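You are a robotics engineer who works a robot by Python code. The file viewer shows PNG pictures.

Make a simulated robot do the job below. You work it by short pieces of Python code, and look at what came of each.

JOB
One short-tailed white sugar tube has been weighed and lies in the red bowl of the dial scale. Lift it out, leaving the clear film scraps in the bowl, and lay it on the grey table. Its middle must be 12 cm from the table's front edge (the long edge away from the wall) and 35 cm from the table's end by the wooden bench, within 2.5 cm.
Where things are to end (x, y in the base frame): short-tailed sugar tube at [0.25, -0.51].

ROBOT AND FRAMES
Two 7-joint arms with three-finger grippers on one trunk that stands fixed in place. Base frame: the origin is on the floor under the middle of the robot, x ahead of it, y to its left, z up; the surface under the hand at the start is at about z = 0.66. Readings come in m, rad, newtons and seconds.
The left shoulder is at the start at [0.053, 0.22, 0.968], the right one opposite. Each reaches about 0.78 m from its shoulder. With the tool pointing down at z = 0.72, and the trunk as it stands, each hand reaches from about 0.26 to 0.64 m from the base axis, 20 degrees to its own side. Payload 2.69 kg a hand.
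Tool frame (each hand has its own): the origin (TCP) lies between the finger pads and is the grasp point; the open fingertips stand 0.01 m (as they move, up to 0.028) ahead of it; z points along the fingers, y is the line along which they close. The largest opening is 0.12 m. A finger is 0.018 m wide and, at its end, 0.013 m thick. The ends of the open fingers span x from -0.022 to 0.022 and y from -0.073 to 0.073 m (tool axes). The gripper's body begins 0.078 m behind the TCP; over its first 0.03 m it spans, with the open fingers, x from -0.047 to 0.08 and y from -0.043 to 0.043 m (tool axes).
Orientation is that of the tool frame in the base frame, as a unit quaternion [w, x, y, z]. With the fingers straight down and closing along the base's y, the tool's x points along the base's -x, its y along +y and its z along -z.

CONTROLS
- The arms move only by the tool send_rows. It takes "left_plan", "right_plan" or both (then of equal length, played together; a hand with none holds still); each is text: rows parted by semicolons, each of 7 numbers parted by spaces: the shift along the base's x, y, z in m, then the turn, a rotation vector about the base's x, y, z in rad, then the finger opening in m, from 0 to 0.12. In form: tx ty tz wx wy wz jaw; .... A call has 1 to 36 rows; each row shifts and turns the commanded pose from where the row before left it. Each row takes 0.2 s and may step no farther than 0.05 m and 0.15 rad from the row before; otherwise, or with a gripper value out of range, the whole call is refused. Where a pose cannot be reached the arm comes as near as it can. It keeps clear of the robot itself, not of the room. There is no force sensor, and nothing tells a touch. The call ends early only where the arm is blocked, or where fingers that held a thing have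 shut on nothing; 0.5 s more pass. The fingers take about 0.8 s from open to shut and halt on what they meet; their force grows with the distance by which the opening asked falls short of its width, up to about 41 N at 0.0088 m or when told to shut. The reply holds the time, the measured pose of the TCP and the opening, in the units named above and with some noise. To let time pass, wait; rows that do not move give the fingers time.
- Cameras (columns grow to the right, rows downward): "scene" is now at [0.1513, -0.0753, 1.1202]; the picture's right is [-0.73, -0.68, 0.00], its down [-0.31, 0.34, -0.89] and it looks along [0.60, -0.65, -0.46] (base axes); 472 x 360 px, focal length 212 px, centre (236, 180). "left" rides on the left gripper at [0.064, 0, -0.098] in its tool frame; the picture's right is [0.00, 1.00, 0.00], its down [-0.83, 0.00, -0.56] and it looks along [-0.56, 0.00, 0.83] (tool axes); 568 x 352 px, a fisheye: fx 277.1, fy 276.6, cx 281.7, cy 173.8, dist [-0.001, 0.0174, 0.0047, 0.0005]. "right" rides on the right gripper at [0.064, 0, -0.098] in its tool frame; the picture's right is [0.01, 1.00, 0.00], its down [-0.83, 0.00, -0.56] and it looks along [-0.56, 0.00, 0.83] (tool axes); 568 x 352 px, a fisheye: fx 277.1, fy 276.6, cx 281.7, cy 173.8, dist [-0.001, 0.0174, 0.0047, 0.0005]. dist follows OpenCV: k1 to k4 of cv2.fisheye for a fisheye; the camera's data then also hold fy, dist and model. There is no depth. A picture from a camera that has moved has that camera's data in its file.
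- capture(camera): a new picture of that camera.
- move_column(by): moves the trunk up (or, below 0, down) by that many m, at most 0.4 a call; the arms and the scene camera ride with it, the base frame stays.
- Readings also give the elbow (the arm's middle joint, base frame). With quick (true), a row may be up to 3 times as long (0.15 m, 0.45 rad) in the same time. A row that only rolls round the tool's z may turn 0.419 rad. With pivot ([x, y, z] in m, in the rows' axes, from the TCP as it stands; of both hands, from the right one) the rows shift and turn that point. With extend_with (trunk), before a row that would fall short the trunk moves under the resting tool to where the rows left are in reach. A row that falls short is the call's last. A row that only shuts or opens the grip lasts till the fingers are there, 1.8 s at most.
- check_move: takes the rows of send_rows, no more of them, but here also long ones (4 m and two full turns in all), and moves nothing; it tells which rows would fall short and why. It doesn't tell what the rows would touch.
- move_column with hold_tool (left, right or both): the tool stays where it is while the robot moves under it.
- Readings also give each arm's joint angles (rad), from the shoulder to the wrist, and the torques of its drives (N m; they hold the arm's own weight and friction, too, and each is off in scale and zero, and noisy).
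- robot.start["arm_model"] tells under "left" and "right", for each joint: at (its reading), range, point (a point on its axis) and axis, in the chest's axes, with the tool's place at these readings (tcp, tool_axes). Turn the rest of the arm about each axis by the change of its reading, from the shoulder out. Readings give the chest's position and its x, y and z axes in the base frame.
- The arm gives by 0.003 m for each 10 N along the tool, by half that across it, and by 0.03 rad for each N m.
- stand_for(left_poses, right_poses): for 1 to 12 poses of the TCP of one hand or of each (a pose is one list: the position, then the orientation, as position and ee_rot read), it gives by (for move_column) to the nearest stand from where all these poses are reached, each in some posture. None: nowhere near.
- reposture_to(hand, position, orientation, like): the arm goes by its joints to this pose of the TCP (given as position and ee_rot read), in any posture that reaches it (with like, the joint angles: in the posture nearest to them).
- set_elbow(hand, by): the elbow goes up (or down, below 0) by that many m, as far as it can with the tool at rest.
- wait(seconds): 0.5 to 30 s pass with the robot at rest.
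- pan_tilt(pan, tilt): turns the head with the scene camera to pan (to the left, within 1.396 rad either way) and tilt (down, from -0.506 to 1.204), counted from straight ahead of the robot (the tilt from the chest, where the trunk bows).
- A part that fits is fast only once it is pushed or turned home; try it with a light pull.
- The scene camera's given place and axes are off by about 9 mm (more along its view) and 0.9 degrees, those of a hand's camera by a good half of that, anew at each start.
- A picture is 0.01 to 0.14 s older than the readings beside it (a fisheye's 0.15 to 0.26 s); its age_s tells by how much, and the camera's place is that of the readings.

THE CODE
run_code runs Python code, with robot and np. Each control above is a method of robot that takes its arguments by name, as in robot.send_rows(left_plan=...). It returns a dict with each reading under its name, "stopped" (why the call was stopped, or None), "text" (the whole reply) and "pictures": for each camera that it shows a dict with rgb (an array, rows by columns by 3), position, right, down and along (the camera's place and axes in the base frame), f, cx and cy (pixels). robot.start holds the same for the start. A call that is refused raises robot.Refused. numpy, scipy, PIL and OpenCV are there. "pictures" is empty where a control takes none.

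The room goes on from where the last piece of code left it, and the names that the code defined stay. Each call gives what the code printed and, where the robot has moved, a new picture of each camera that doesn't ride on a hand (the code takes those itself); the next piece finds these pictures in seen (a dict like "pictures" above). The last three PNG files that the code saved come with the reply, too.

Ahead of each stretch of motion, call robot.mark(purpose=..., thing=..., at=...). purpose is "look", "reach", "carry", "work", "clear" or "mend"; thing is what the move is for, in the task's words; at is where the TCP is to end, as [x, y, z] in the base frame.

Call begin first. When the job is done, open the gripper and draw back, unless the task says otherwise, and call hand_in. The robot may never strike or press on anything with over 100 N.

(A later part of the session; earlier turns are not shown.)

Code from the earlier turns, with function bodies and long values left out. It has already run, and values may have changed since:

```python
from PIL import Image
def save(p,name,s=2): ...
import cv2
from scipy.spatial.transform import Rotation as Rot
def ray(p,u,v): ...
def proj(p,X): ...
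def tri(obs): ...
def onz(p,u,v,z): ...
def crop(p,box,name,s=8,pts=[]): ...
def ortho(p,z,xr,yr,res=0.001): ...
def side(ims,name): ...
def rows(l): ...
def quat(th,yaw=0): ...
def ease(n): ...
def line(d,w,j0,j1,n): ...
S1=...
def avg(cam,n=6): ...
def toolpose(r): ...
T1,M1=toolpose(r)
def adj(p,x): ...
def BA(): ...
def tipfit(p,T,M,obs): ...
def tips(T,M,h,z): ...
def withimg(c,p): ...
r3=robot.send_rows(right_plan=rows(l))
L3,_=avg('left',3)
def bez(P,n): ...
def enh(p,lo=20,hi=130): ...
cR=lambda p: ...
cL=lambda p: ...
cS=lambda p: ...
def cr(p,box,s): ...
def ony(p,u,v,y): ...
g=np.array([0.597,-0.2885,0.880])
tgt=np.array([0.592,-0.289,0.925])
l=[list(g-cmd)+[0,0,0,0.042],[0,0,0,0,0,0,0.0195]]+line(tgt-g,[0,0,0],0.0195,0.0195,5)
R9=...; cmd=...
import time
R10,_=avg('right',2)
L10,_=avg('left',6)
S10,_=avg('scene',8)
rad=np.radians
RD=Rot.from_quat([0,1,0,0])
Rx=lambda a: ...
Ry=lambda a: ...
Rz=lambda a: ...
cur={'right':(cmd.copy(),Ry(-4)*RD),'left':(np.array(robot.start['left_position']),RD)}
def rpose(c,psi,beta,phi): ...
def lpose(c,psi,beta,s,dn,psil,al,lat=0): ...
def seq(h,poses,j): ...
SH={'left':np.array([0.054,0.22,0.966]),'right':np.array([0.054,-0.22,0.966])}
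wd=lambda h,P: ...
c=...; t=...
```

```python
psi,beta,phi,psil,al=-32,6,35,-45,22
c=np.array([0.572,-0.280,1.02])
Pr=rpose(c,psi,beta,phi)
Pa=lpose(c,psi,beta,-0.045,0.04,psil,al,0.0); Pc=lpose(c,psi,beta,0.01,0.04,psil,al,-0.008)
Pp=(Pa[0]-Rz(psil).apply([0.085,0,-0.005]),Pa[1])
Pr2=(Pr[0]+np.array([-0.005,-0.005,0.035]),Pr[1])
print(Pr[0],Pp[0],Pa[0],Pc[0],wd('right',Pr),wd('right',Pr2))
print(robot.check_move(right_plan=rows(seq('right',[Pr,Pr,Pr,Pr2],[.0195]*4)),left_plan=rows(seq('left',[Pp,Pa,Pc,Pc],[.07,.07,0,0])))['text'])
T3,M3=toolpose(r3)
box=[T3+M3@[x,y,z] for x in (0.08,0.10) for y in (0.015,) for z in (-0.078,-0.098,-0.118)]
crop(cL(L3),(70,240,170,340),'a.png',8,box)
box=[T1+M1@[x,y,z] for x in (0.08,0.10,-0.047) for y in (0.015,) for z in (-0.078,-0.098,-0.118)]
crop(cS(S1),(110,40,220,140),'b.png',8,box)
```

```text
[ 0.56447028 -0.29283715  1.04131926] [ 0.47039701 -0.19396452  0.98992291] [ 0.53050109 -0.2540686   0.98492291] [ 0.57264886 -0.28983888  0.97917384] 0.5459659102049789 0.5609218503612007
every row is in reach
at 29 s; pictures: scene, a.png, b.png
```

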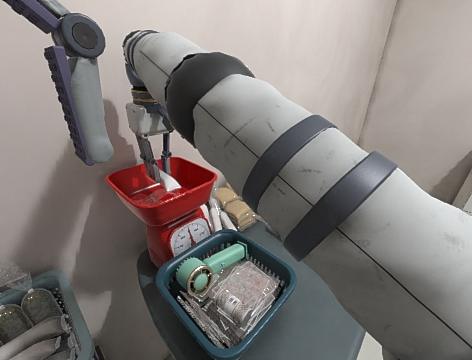

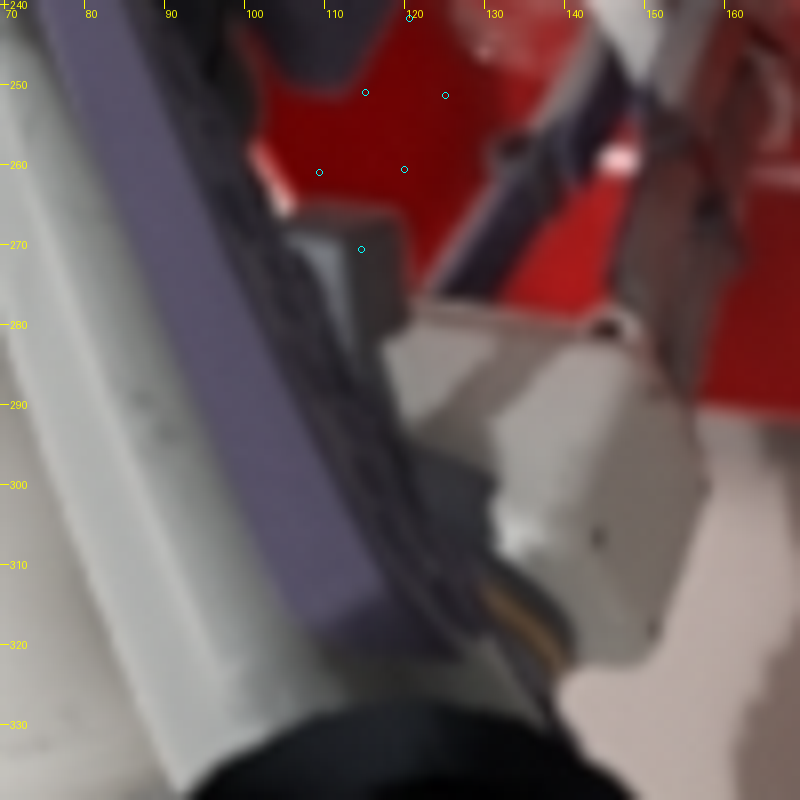

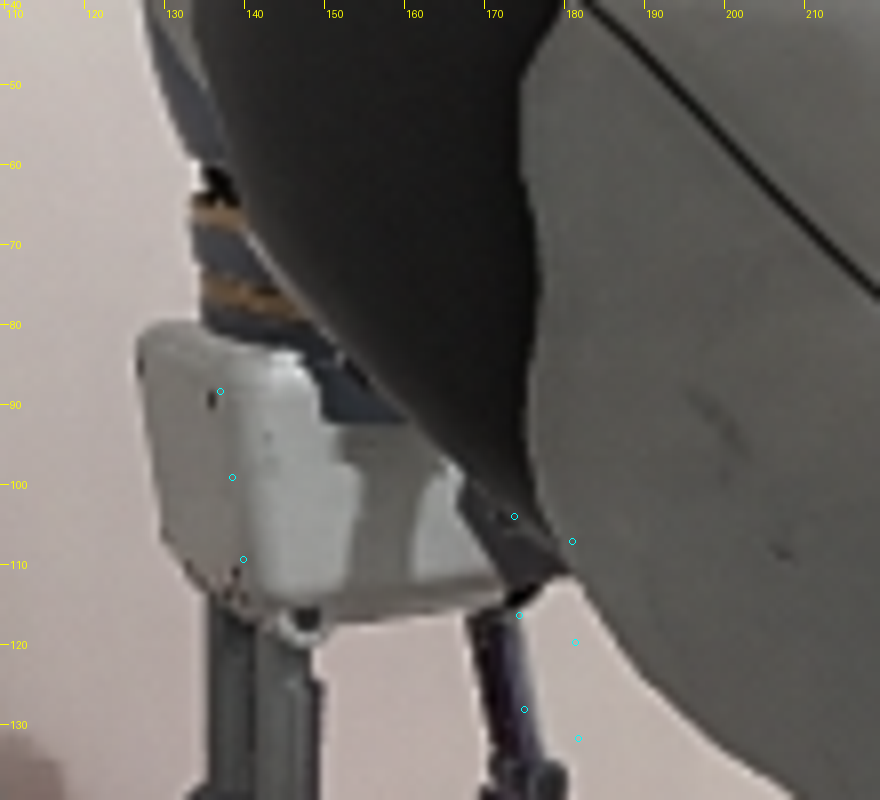

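```python
jaw={'left':0.12,'right':0.0195}
def plan(h,P,j1,n,via=[],ref=(0,0,0),jfast=False):
    p,Rr=cur[h]; q,Q=P; w=(Q*Rr.inv()).as_rotvec(); s=ease(n); ref=np.array(ref,float)
    X=bez([p+Rr.apply(ref)]+list(via)+[q+Q.apply(ref)],n)
    X=np.array([x-(Rot.from_rotvec(w*t)*Rr).apply(ref) for x,t in zip(X,s)])
    return [list(X[i+1]-X[i])+list(w*(s[i+1]-s[i]))+[j1 if jfast else jaw[h]+(j1-jaw[h])*s[i+1]] for i in range(n)]
def go(mark,**pl):
    kw={h+'_plan':rows(l) for h,l in pl.items()}
    t=robot.check_move(**kw)['text']; print(t)
    if not t.startswith('every'): return None
    robot.mark(**mark); r=robot.send_rows(**kw)
    for h,l in pl.items():
        p,Rr=cur[h]
        for x in l: p=p+np.array(x[:3]); Rr=Rot.from_rotvec(x[3:6])*Rr
        cur[h]=(p,Rr); jaw[h]=l[-1][6]
    for h in ('left','right'): print(h,cur[h][0].round(4),r[h+'_position'],r[h+'_ee_rot'],r[h+'_gripper_width'],r[h+'_joint angles'])
    print('stopped',r['stopped'],r['time'],r['chest position']); return r
def look(n=3):
    return cR(avg('right',n)[0]),cL(avg('left',n)[0]),cS(avg('scene',n)[0])
lr=plan('right',Pr,0.0165,16,ref=(0,0,0.026),jfast=True); ll=plan('left',Pp,0.07,16)
r11=go(dict(purpose='mend',thing='clear film scraps clinging to the tube',at=Pa[0].round(3).tolist()),right=lr,left=ll)
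if r11:
    R11,L11,S11=look(); save(R11,'a.png',2); save(L11,'b.png',2); crop(S11,(60,70,260,250),'c.png',5)
```

```text
every row is in reach
left [ 0.4704 -0.194   0.9899] [0.4705, -0.1938, 0.9901] [0.515, 0.319, 0.766, -0.214] 0.0704 [2.463, 0.098, 1.518, 1.777, -2.302, -0.885, 1.36]
right [ 0.5645 -0.2928  1.0413] [0.5647, -0.2936, 1.0423] [0.067, 0.285, 0.91, 0.292] 0.0166 [2.824, 0.131, -0.703, 0.693, 1.019, -1.705, 0.157]
stopped None 32.7 [0.0367, -0.0004, 0.9759]
at 33 s; pictures: scene, a.png, b.png, c.png
```

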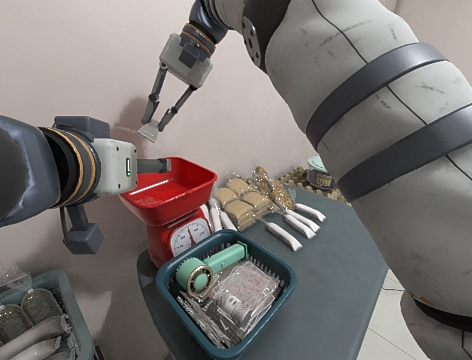

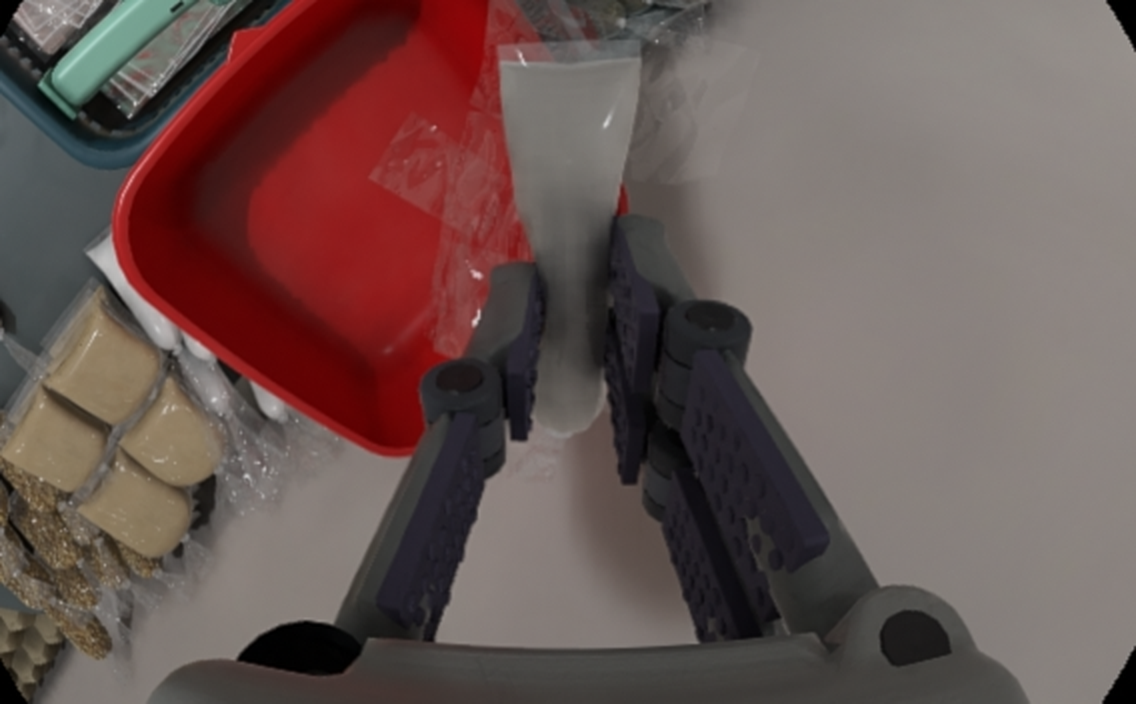

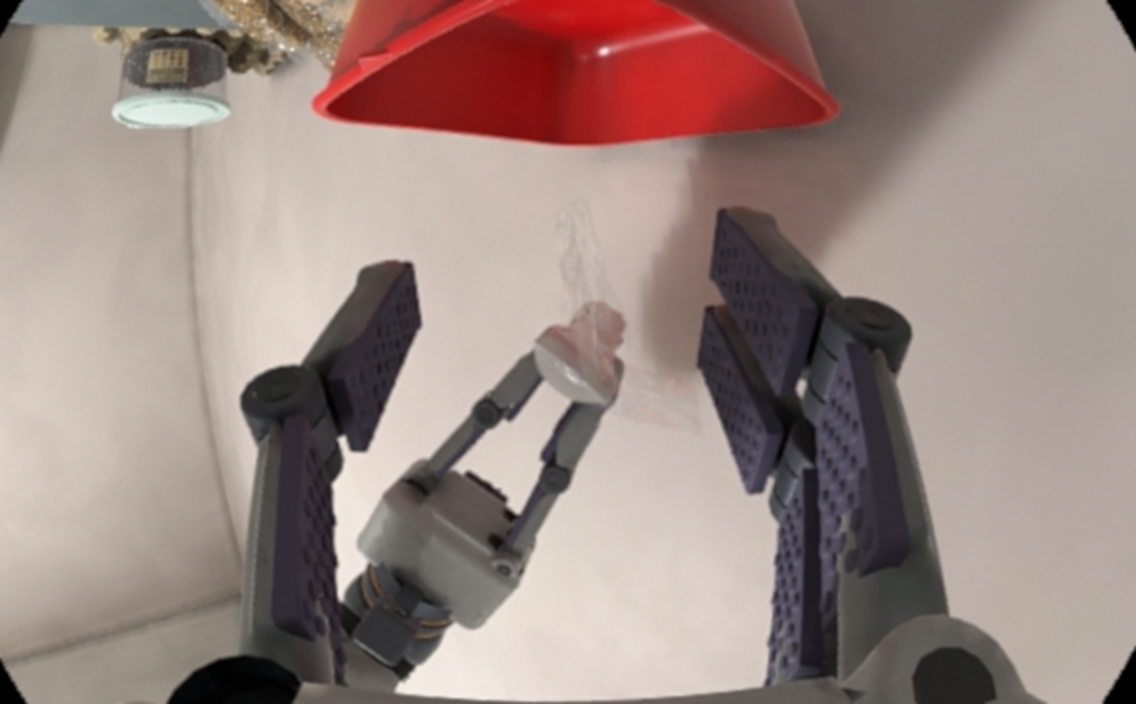

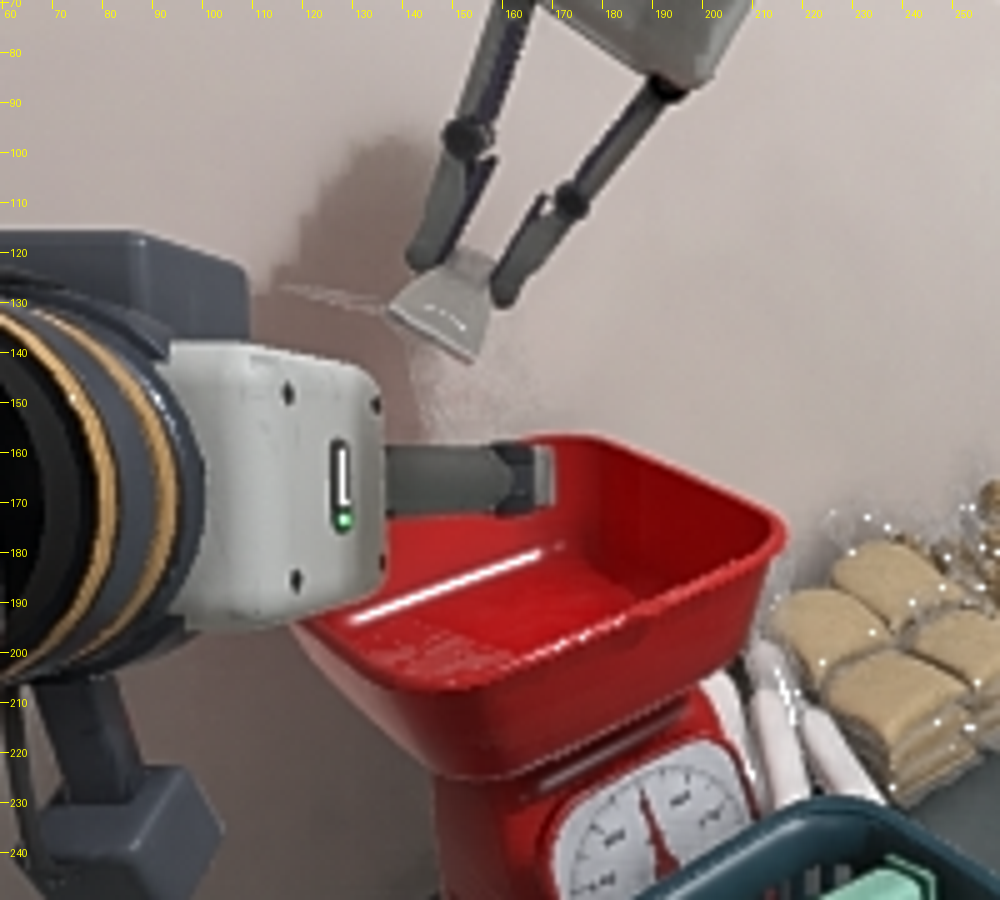

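```python
def tp(r,h):
    q=r[h+'_ee_rot']; return np.array(r[h+'_position']),Rot.from_quat([q[1],q[2],q[3],q[0]]).as_matrix()
TL,ML=tp(r11,'left'); TR,MR=tp(r11,'right')
crop(S11,(45,190,125,265),'a.png',10)
for u,v in [(75,253),(96,252),(104,236),(64,240)]:
    o,d=ray(S11,u,v); o=ML.T@(o-TL); d=ML.T@d; X=o+d*(-0.017-o[1])/d[1]; print(X.round(4),(TL+ML@X).round(4))
def hp(p,g=5,s=9):
    q=dict(p); a=p['rgb'][...,1].astype('f4'); b=cv2.medianBlur(p['rgb'][...,1].copy(),2*s+1).astype('f4')
    q['rgb']=np.stack([np.clip(128+g*(a-b),0,255)]*3,-1).astype('u1'); return q
R11,L11,S11=look(6)
def cr2(p,box,s,pts=[]):
    import io; b=io.BytesIO(); b.name='x.png'; crop(p,box,b,s,pts); b.seek(0); return Image.open(b).copy()
side([cr2(L11,(255,85,365,230),7),cr2(hp(L11,8),(255,85,365,230),7)],'b.png')
side([cr2(hp(S11,8),(105,105,185,175),10),cr2(enh(R11,10,130),(170,0,390,250),4)],'c.png')
```

```text
[ 0.0691 -0.017  -0.1584] [ 0.3367 -0.0832  0.9859]
[ 0.0795 -0.017  -0.1324] [ 0.3509 -0.0975  0.9665]
[ 0.069  -0.017  -0.1189] [ 0.3625 -0.1092  0.9711]
[ 0.0546 -0.017  -0.1685] [ 0.3339 -0.0805  1.0032]
at 33 s; pictures: a.png, b.png, c.png
```

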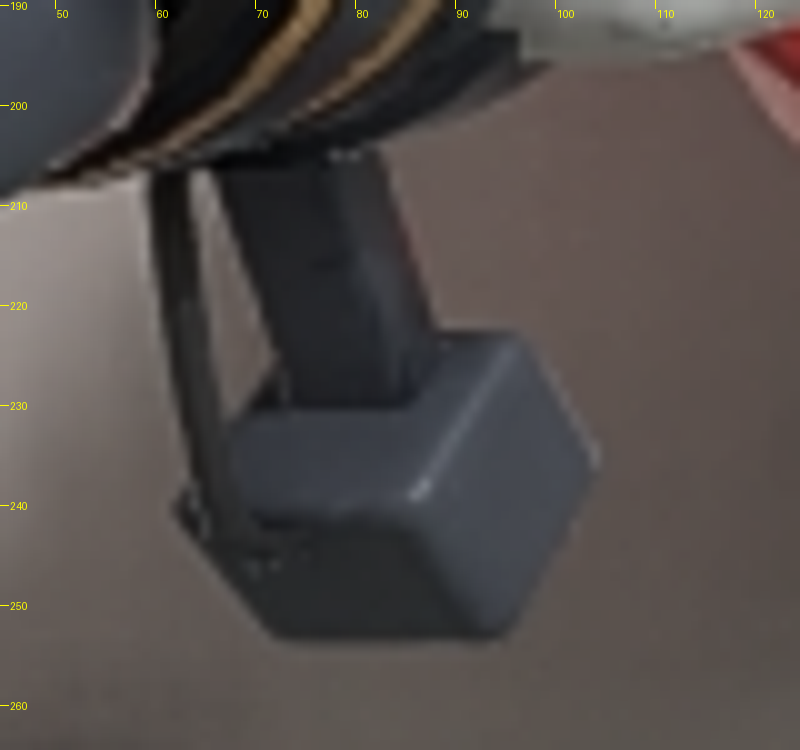

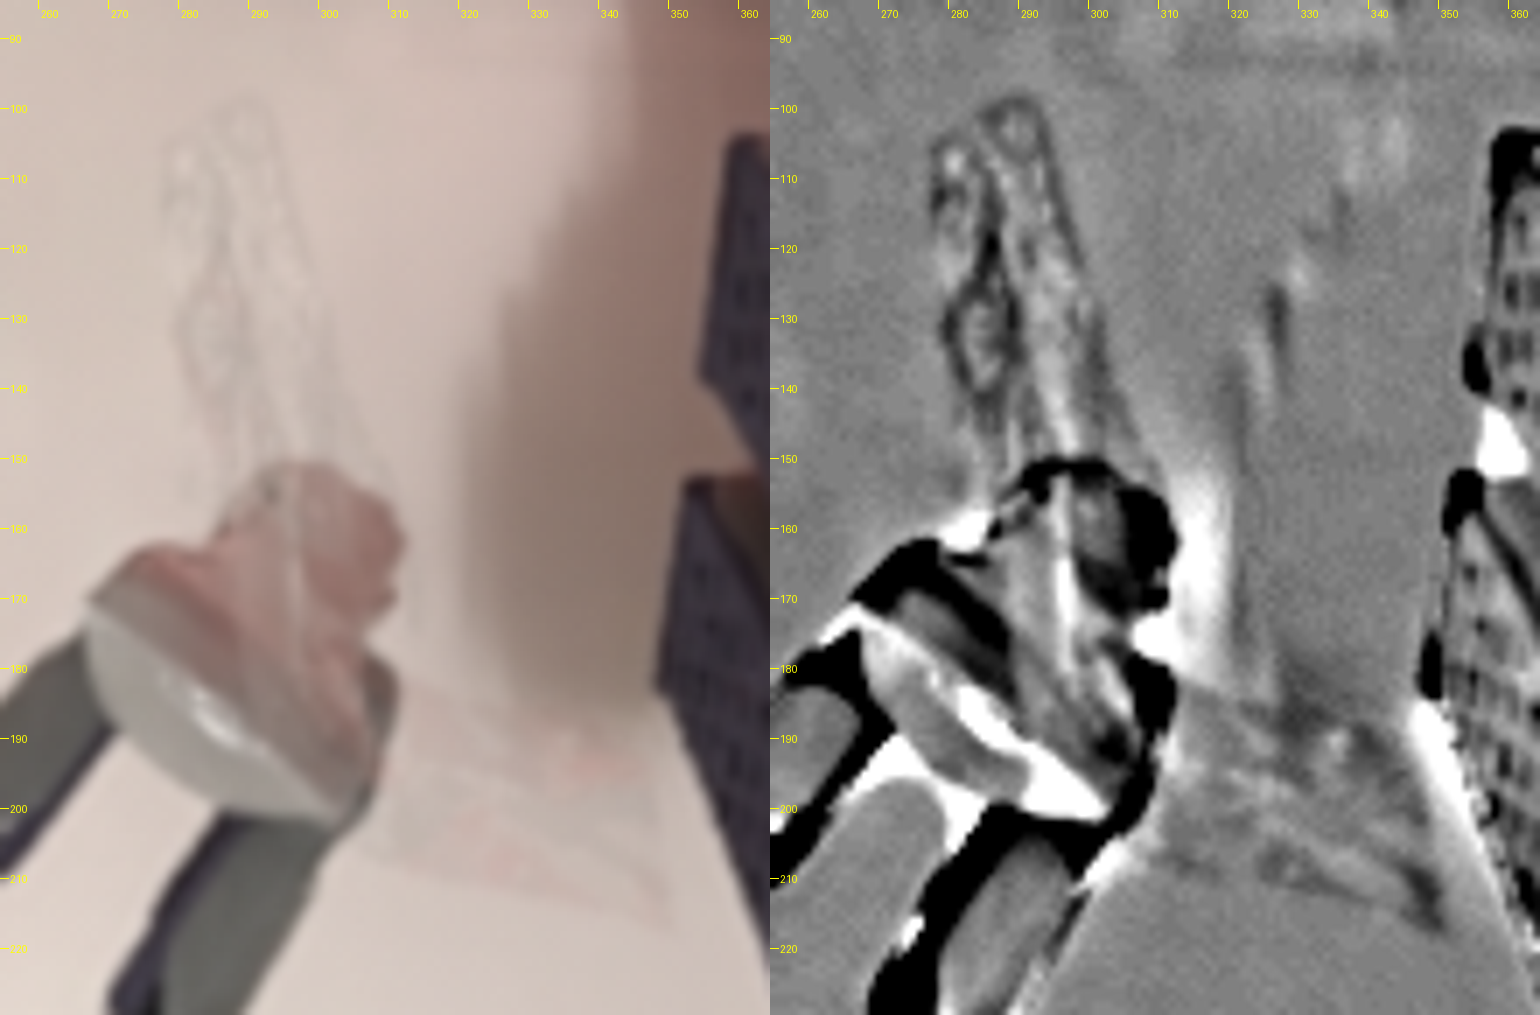

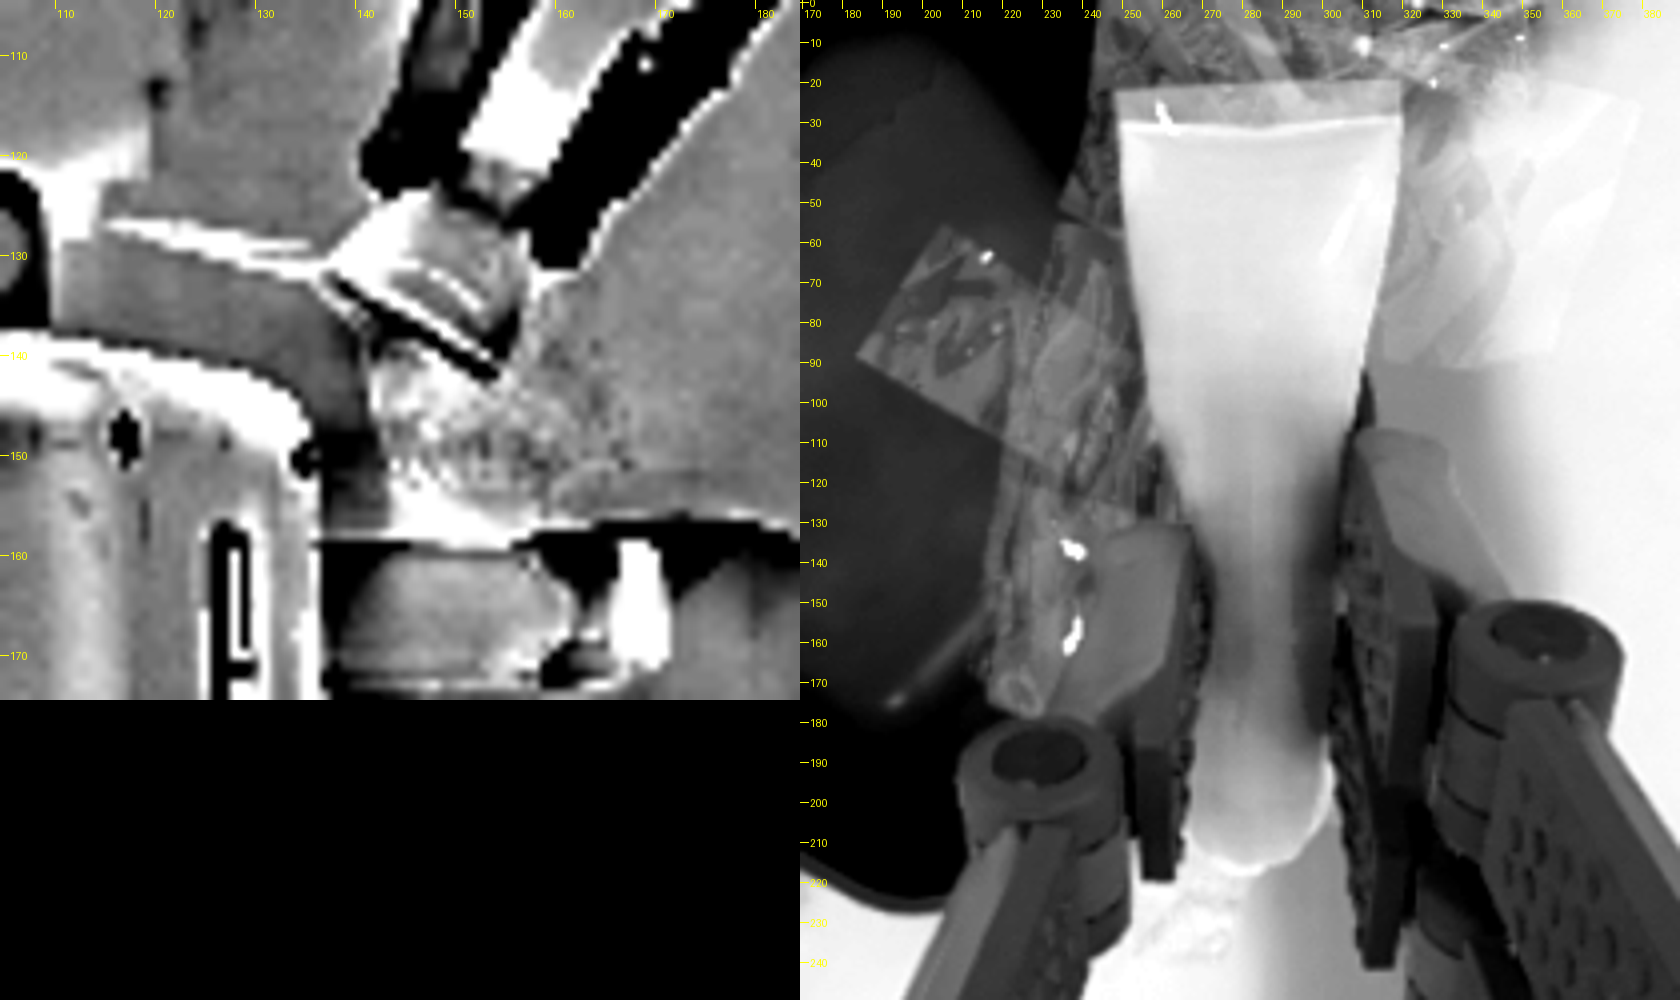

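```python
e1=Rz(-45).apply([1,0,0]); e2=Rz(-45).apply([0,1,0])
st=lambda X: np.array([(X-c)@e1,(X-c)@e2,X[2]]).round(4)
print('left tcp',st(TL),'right tcp',st(TR))
for nm,(u,v) in dict(Afl=(234,51),Atop=(243,0),Bnl=(233,56),Bfl=(215,155),Cnl=(224,114),Cfl=(216,170)).items():
    print(nm)
    for z in (0.985,0.975,0.965,0.955,0.945):
        X=onz(R11,u,v,z); print('   ',st(X),proj(L11,X).round(0),proj(S11,X).round(0))
for o in ([(R11,250,30),(L11,266.5,171),(S11,154,142)],[(R11,319.5,29),(L11,303,202),(S11,137.5,131)],[(R11,379,26),(L11,351,218),(S11,115,127)]):
    X,e=tri(o); print(st(X),e)
print('right single tip',[st(TR+MR@[x,-0.0215,0.026]) for x in (.009,-.009)])
print('underside',[st(TR+MR@[x,0,0.042]) for x in (.05,0,-.05)],[proj(L11,TR+MR@[x,0,0.042]).round() for x in (.05,0,-.05)])
```

```text
left tcp [-0.1327 -0.0108  0.9901] right tcp [ 0.0045 -0.0148  1.0423]
Afl
    [-0.0427 -0.0163  0.985 ] [268. 140.] [158. 149.]
    [-0.0426 -0.0115  0.975 ] [275. 126.] [156. 154.]
    [-0.0424 -0.0066  0.965 ] [281. 112.] [155. 159.]
    [-0.0422 -0.0019  0.955 ] [288.  99.] [153. 164.]
    [-0.0421  0.0029  0.945 ] [294.  85.] [152. 168.]
Atop
    [-0.0725 -0.0148  0.985 ] [269. 144.] [152. 154.]
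    [-0.0744 -0.0099  0.975 ] [276. 128.] [150. 160.]
    [-0.0763 -0.005   0.965 ] [284. 111.] [148. 166.]
    [-7.81e-02 -1.00e-04  9.55e-01] [293.  94.] [146. 171.]
    [-0.0801  0.0049  0.945 ] [301.  78.] [144. 177.]
Bnl
    [-0.0398 -0.0166  0.985 ] [268. 140.] [159. 149.]
    [-0.0395 -0.0117  0.975 ] [275. 126.] [157. 154.]
    [-0.0391 -0.007   0.965 ] [281. 113.] [155. 158.]
    [-0.0387 -0.0023  0.955 ] [287.  99.] [154. 163.]
    [-0.0385  0.0025  0.945 ] [294.  86.] [152. 168.]
Bfl
    [ 0.0196 -0.023   0.985 ] [264. 135.] [170. 140.]
    [ 0.0241 -0.0186  0.975 ] [269. 124.] [169. 144.]
    [ 0.0286 -0.0143  0.965 ] [273. 114.] [168. 147.]
    [ 0.033 -0.01   0.955] [278. 104.] [167. 151.]
    [ 0.0375 -0.0056  0.945 ] [282.  95.] [166. 154.]
Cnl
    [-0.0059 -0.0187  0.985 ] [267. 137.] [165. 143.]
    [-0.0031 -0.0141  0.975 ] [273. 125.] [163. 148.]
    [-4.00e-04 -9.50e-03  9.65e-01] [278. 113.] [162. 152.]
    [ 0.0023 -0.0049  0.955 ] [283. 102.] [161. 156.]
    [ 5.00e-03 -2.00e-04  9.45e-01] [288.  91.] [160. 160.]
Cfl
    [ 0.0299 -0.0218  0.985 ] [266. 134.] [170. 139.]
    [ 0.0351 -0.0174  0.975 ] [270. 124.] [169. 142.]
    [ 0.0403 -0.013   0.965 ] [275. 114.] [169. 146.]
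    [ 0.0454 -0.0086  0.955 ] [279. 105.] [168. 149.]
    [ 0.0506 -0.0042  0.945 ] [283.  96.] [167. 153.]
[-0.0554 -0.017   1.004 ] [array([ 2.2, -1.8]), array([ 0.5, -2.2]), array([ 0.7, -0.6])]
[-0.0602  0.0078  1.0253] [array([ 0.6, -1.5]), array([ 0.1, -2.1]), array([ 0. , -0.8])]
[-0.0698  0.0402  1.0348] [array([-0.9, -1.3]), array([ 0.1, -1.8]), array([-0.4, -1. ])]
right single tip [array([-0.0053, -0.0195,  1.0091]), array([ 0.0123, -0.0161,  1.0083])]
underside [array([-0.0507, -0.0011,  1.0101]), array([-0.0016,  0.0085,  1.0078]), array([0.0474, 0.018 , 1.0056])] [array([290., 176.]), array([299., 162.]), array([305., 152.])]
at 33 s; pictures: none, as the robot has not moved
```

```python
W3=lambda s,t,z: np.array([*(c+s*e1+t*e2)[:2],z])
RL=cur['left'][1]
Pa=(W3(-0.043,-0.003,0.973),RL)
ll=plan('left',Pa,0.045,6)+[[0,0,0,0,0,0,0.0]]
r12=go(dict(purpose='mend',thing='clear film scraps clinging to the tube',at=Pa[0].round(3).tolist()),left=ll)
if r12:
    R12,L12,S12=look(); save(R12,'a.png',2); save(L12,'b.png',2); crop(S12,(90,80,230,230),'c.png',6)
```

```text
every row is in reach
left [ 0.5395 -0.2517  0.973 ] [0.5387, -0.2505, 0.9738] [0.515, 0.319, 0.766, -0.213] 0.0011 [2.393, -0.133, 1.447, 1.295, -2.199, -0.668, 1.148]
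right [ 0.5645 -0.2928  1.0413] [0.5646, -0.2936, 1.0421] [0.067, 0.285, 0.91, 0.292] 0.0166 [2.824, 0.133, -0.703, 0.693, 1.019, -1.705, 0.157]
stopped None 34.8 [0.0366, -0.0003, 0.9759]
at 35 s; pictures: scene, a.png, b.png, c.png
```

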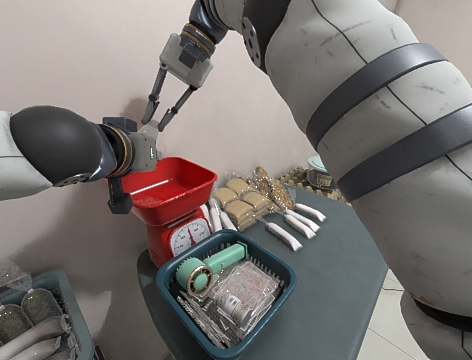

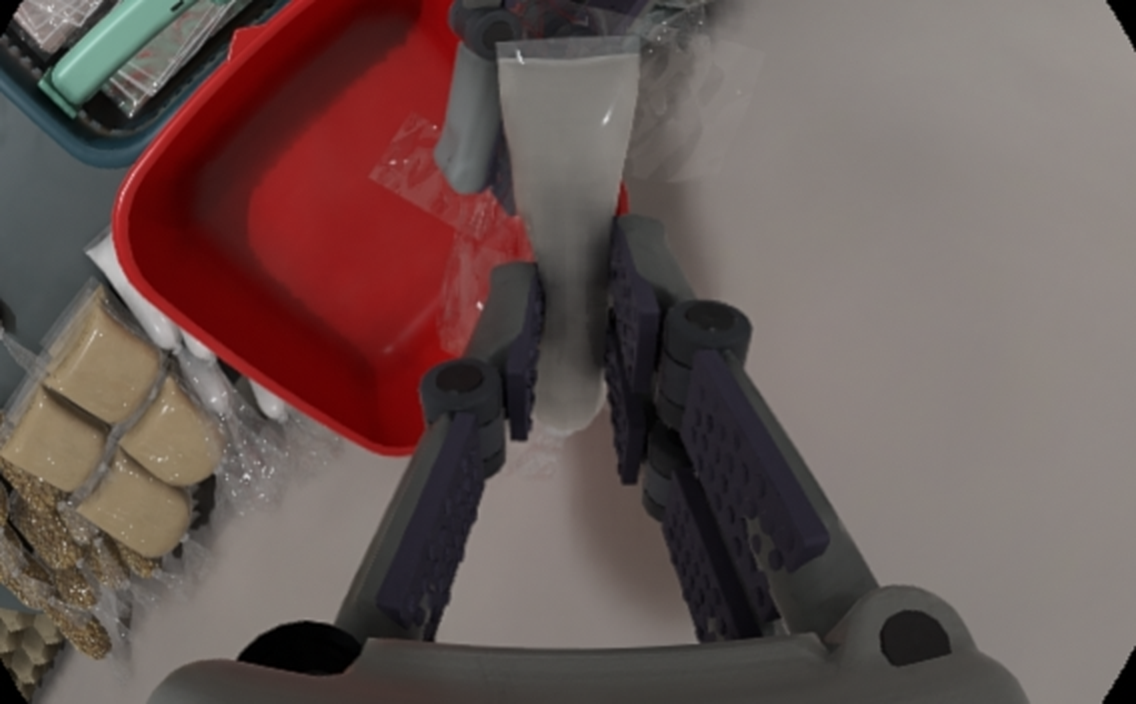

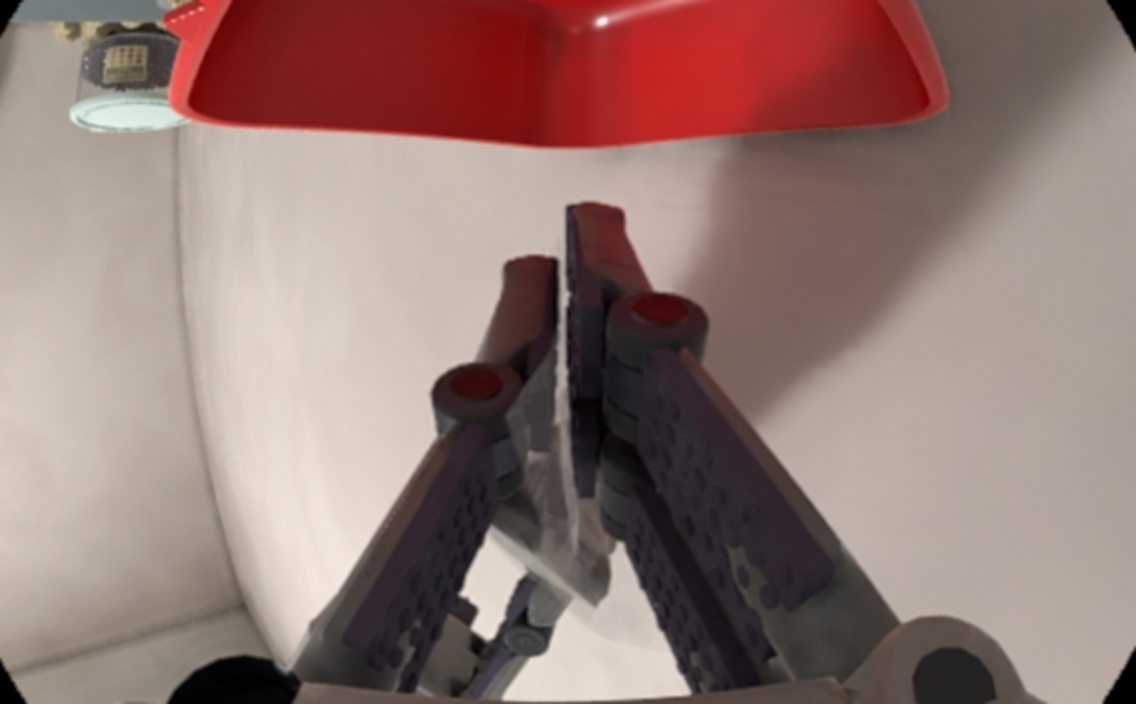

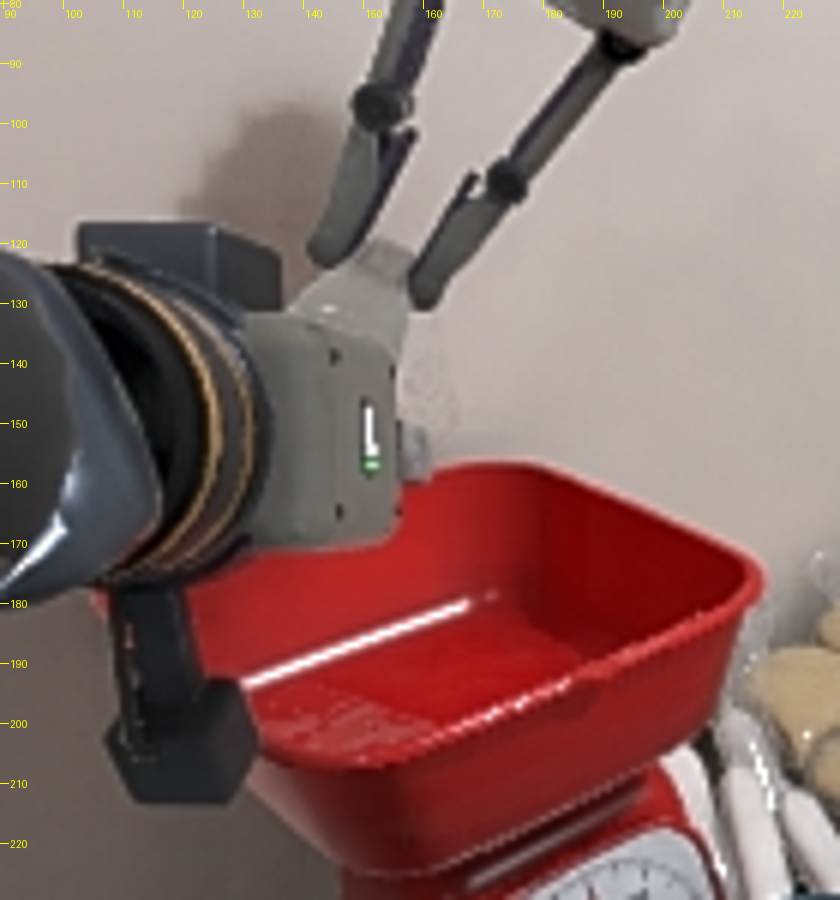

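```python
RL2=Rz(-45)*Ry(-(90-28))*RD
Pb=(W3(-0.035,-0.003,0.943),RL2)
Pr2=(Pr[0]+np.array([0,0,0.024]),Pr[1])
r13=go(dict(purpose='mend',thing='clear film scraps clinging to the tube',at=Pb[0].round(3).tolist()),left=plan('left',Pb,0,8),right=plan('right',Pr2,0.0165,8))
if r13:
    R13,L13,S13=look(); save(R13,'a.png',2); save(L13,'b.png',2); side([cr2(S13,(100,80,220,220),6),cr2(hp(S13,6),(100,80,220,220),6)],'c.png')
```

```text
every row is in reach
left [ 0.5451 -0.2574  0.943 ] [0.5454, -0.2572, 0.9424] [0.476, 0.33, 0.792, -0.196] 0.0011 [2.367, -0.194, 1.431, 1.182, -2.035, -0.681, 0.988]
right [ 0.5645 -0.2928  1.0653] [0.5643, -0.2924, 1.0657] [0.067, 0.285, 0.91, 0.292] 0.0159 [2.787, 0.188, -0.691, 0.478, 1.025, -1.794, 0.279]
stopped None 38.0 [0.0348, 0.0002, 0.9754]
at 38 s; pictures: scene, a.png, b.png, c.png
```

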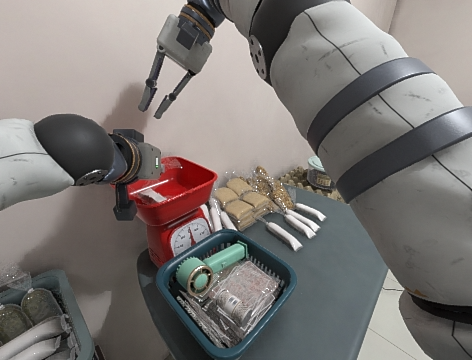

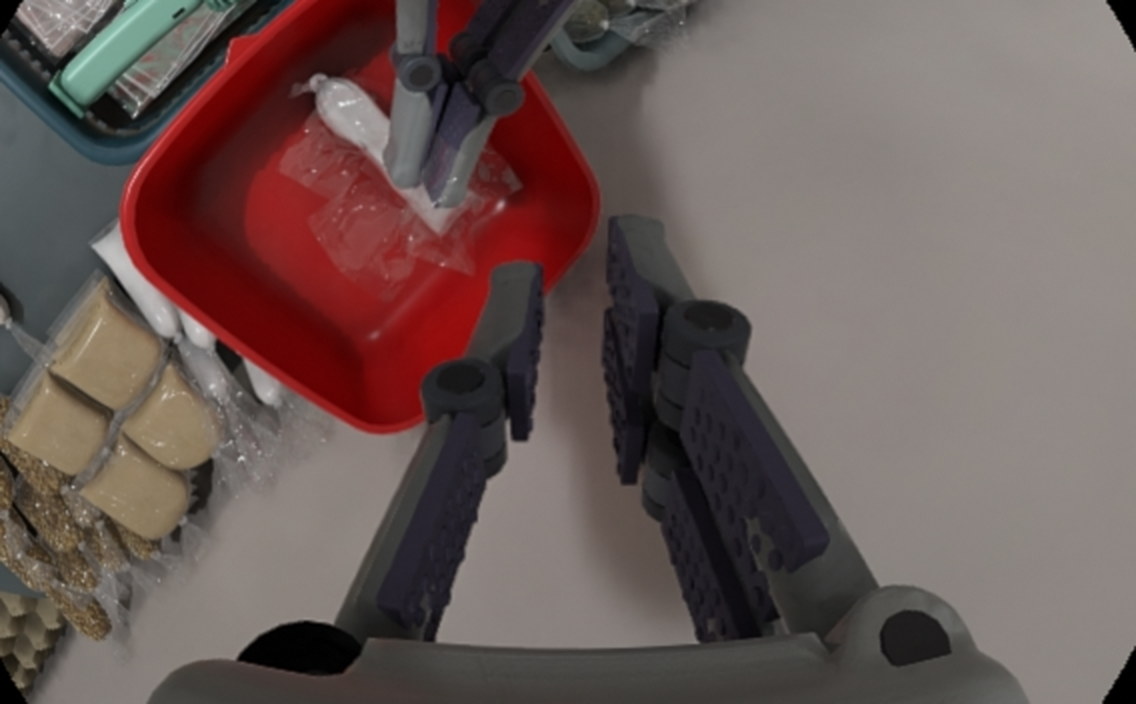

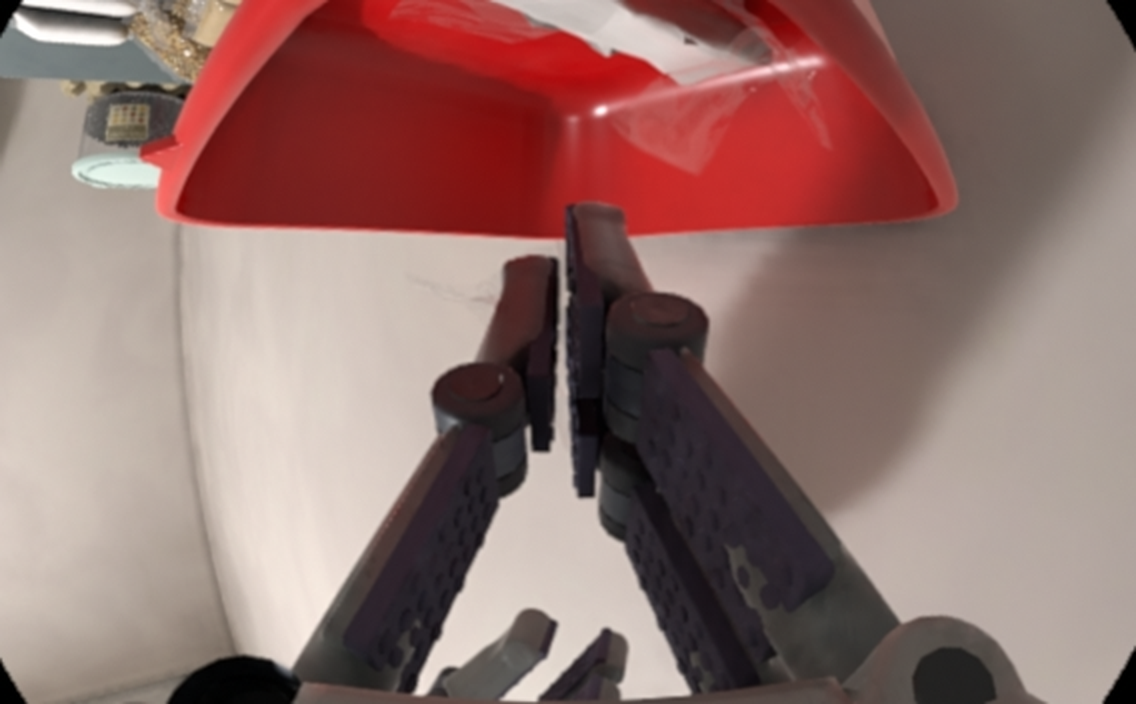

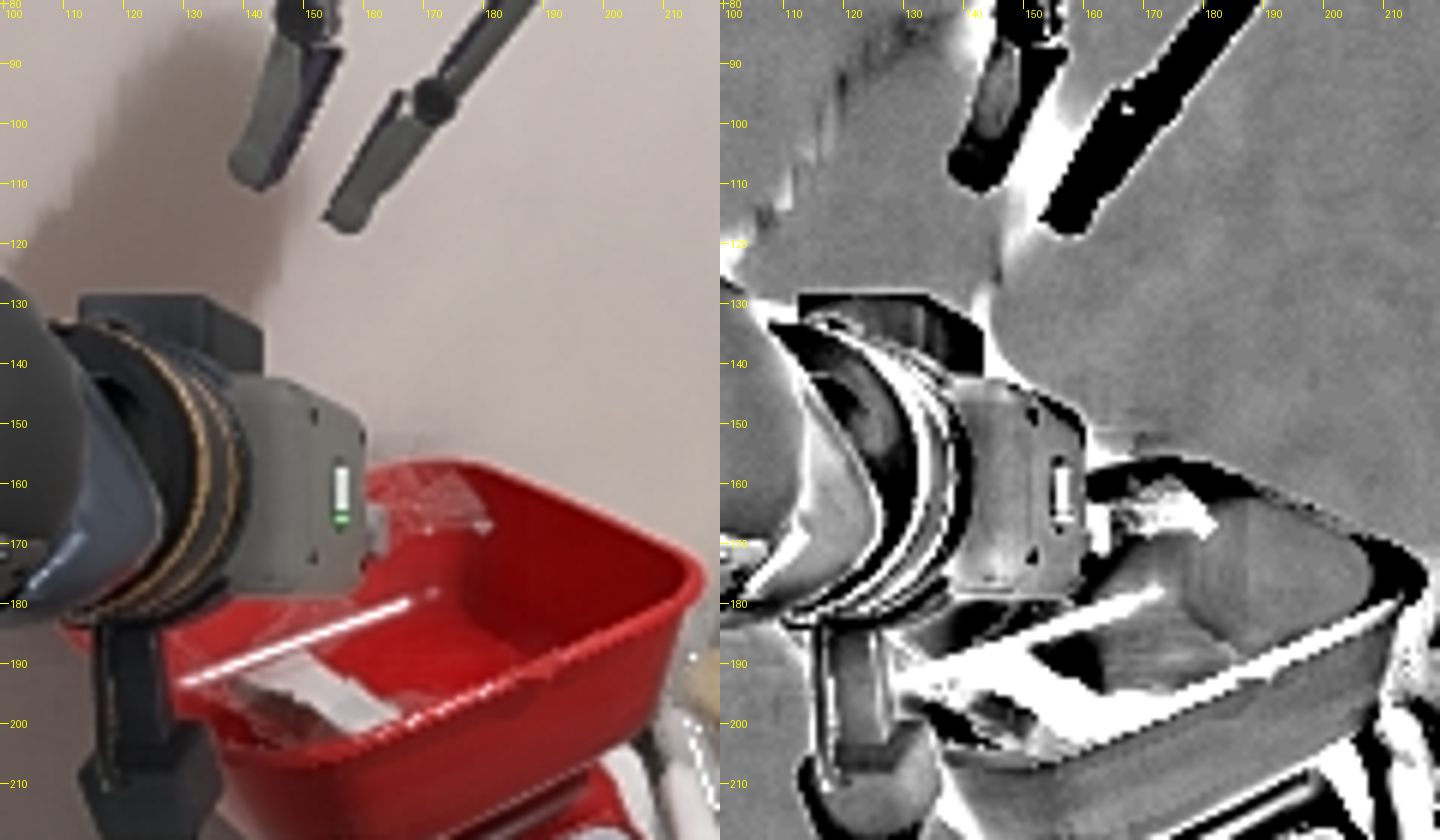

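```python
R13,L13,S13=look(6)
side([cr2(R13,(125,20,285,165),6),cr2(enh(R13,15,130),(125,20,285,165),6)],'a.png')
crop(L13,(180,0,440,170),'b.png',6)
crop(S13,(115,150,200,215),'c.png',12)
```

```text
at 41 s; pictures: a.png, b.png, c.png
```

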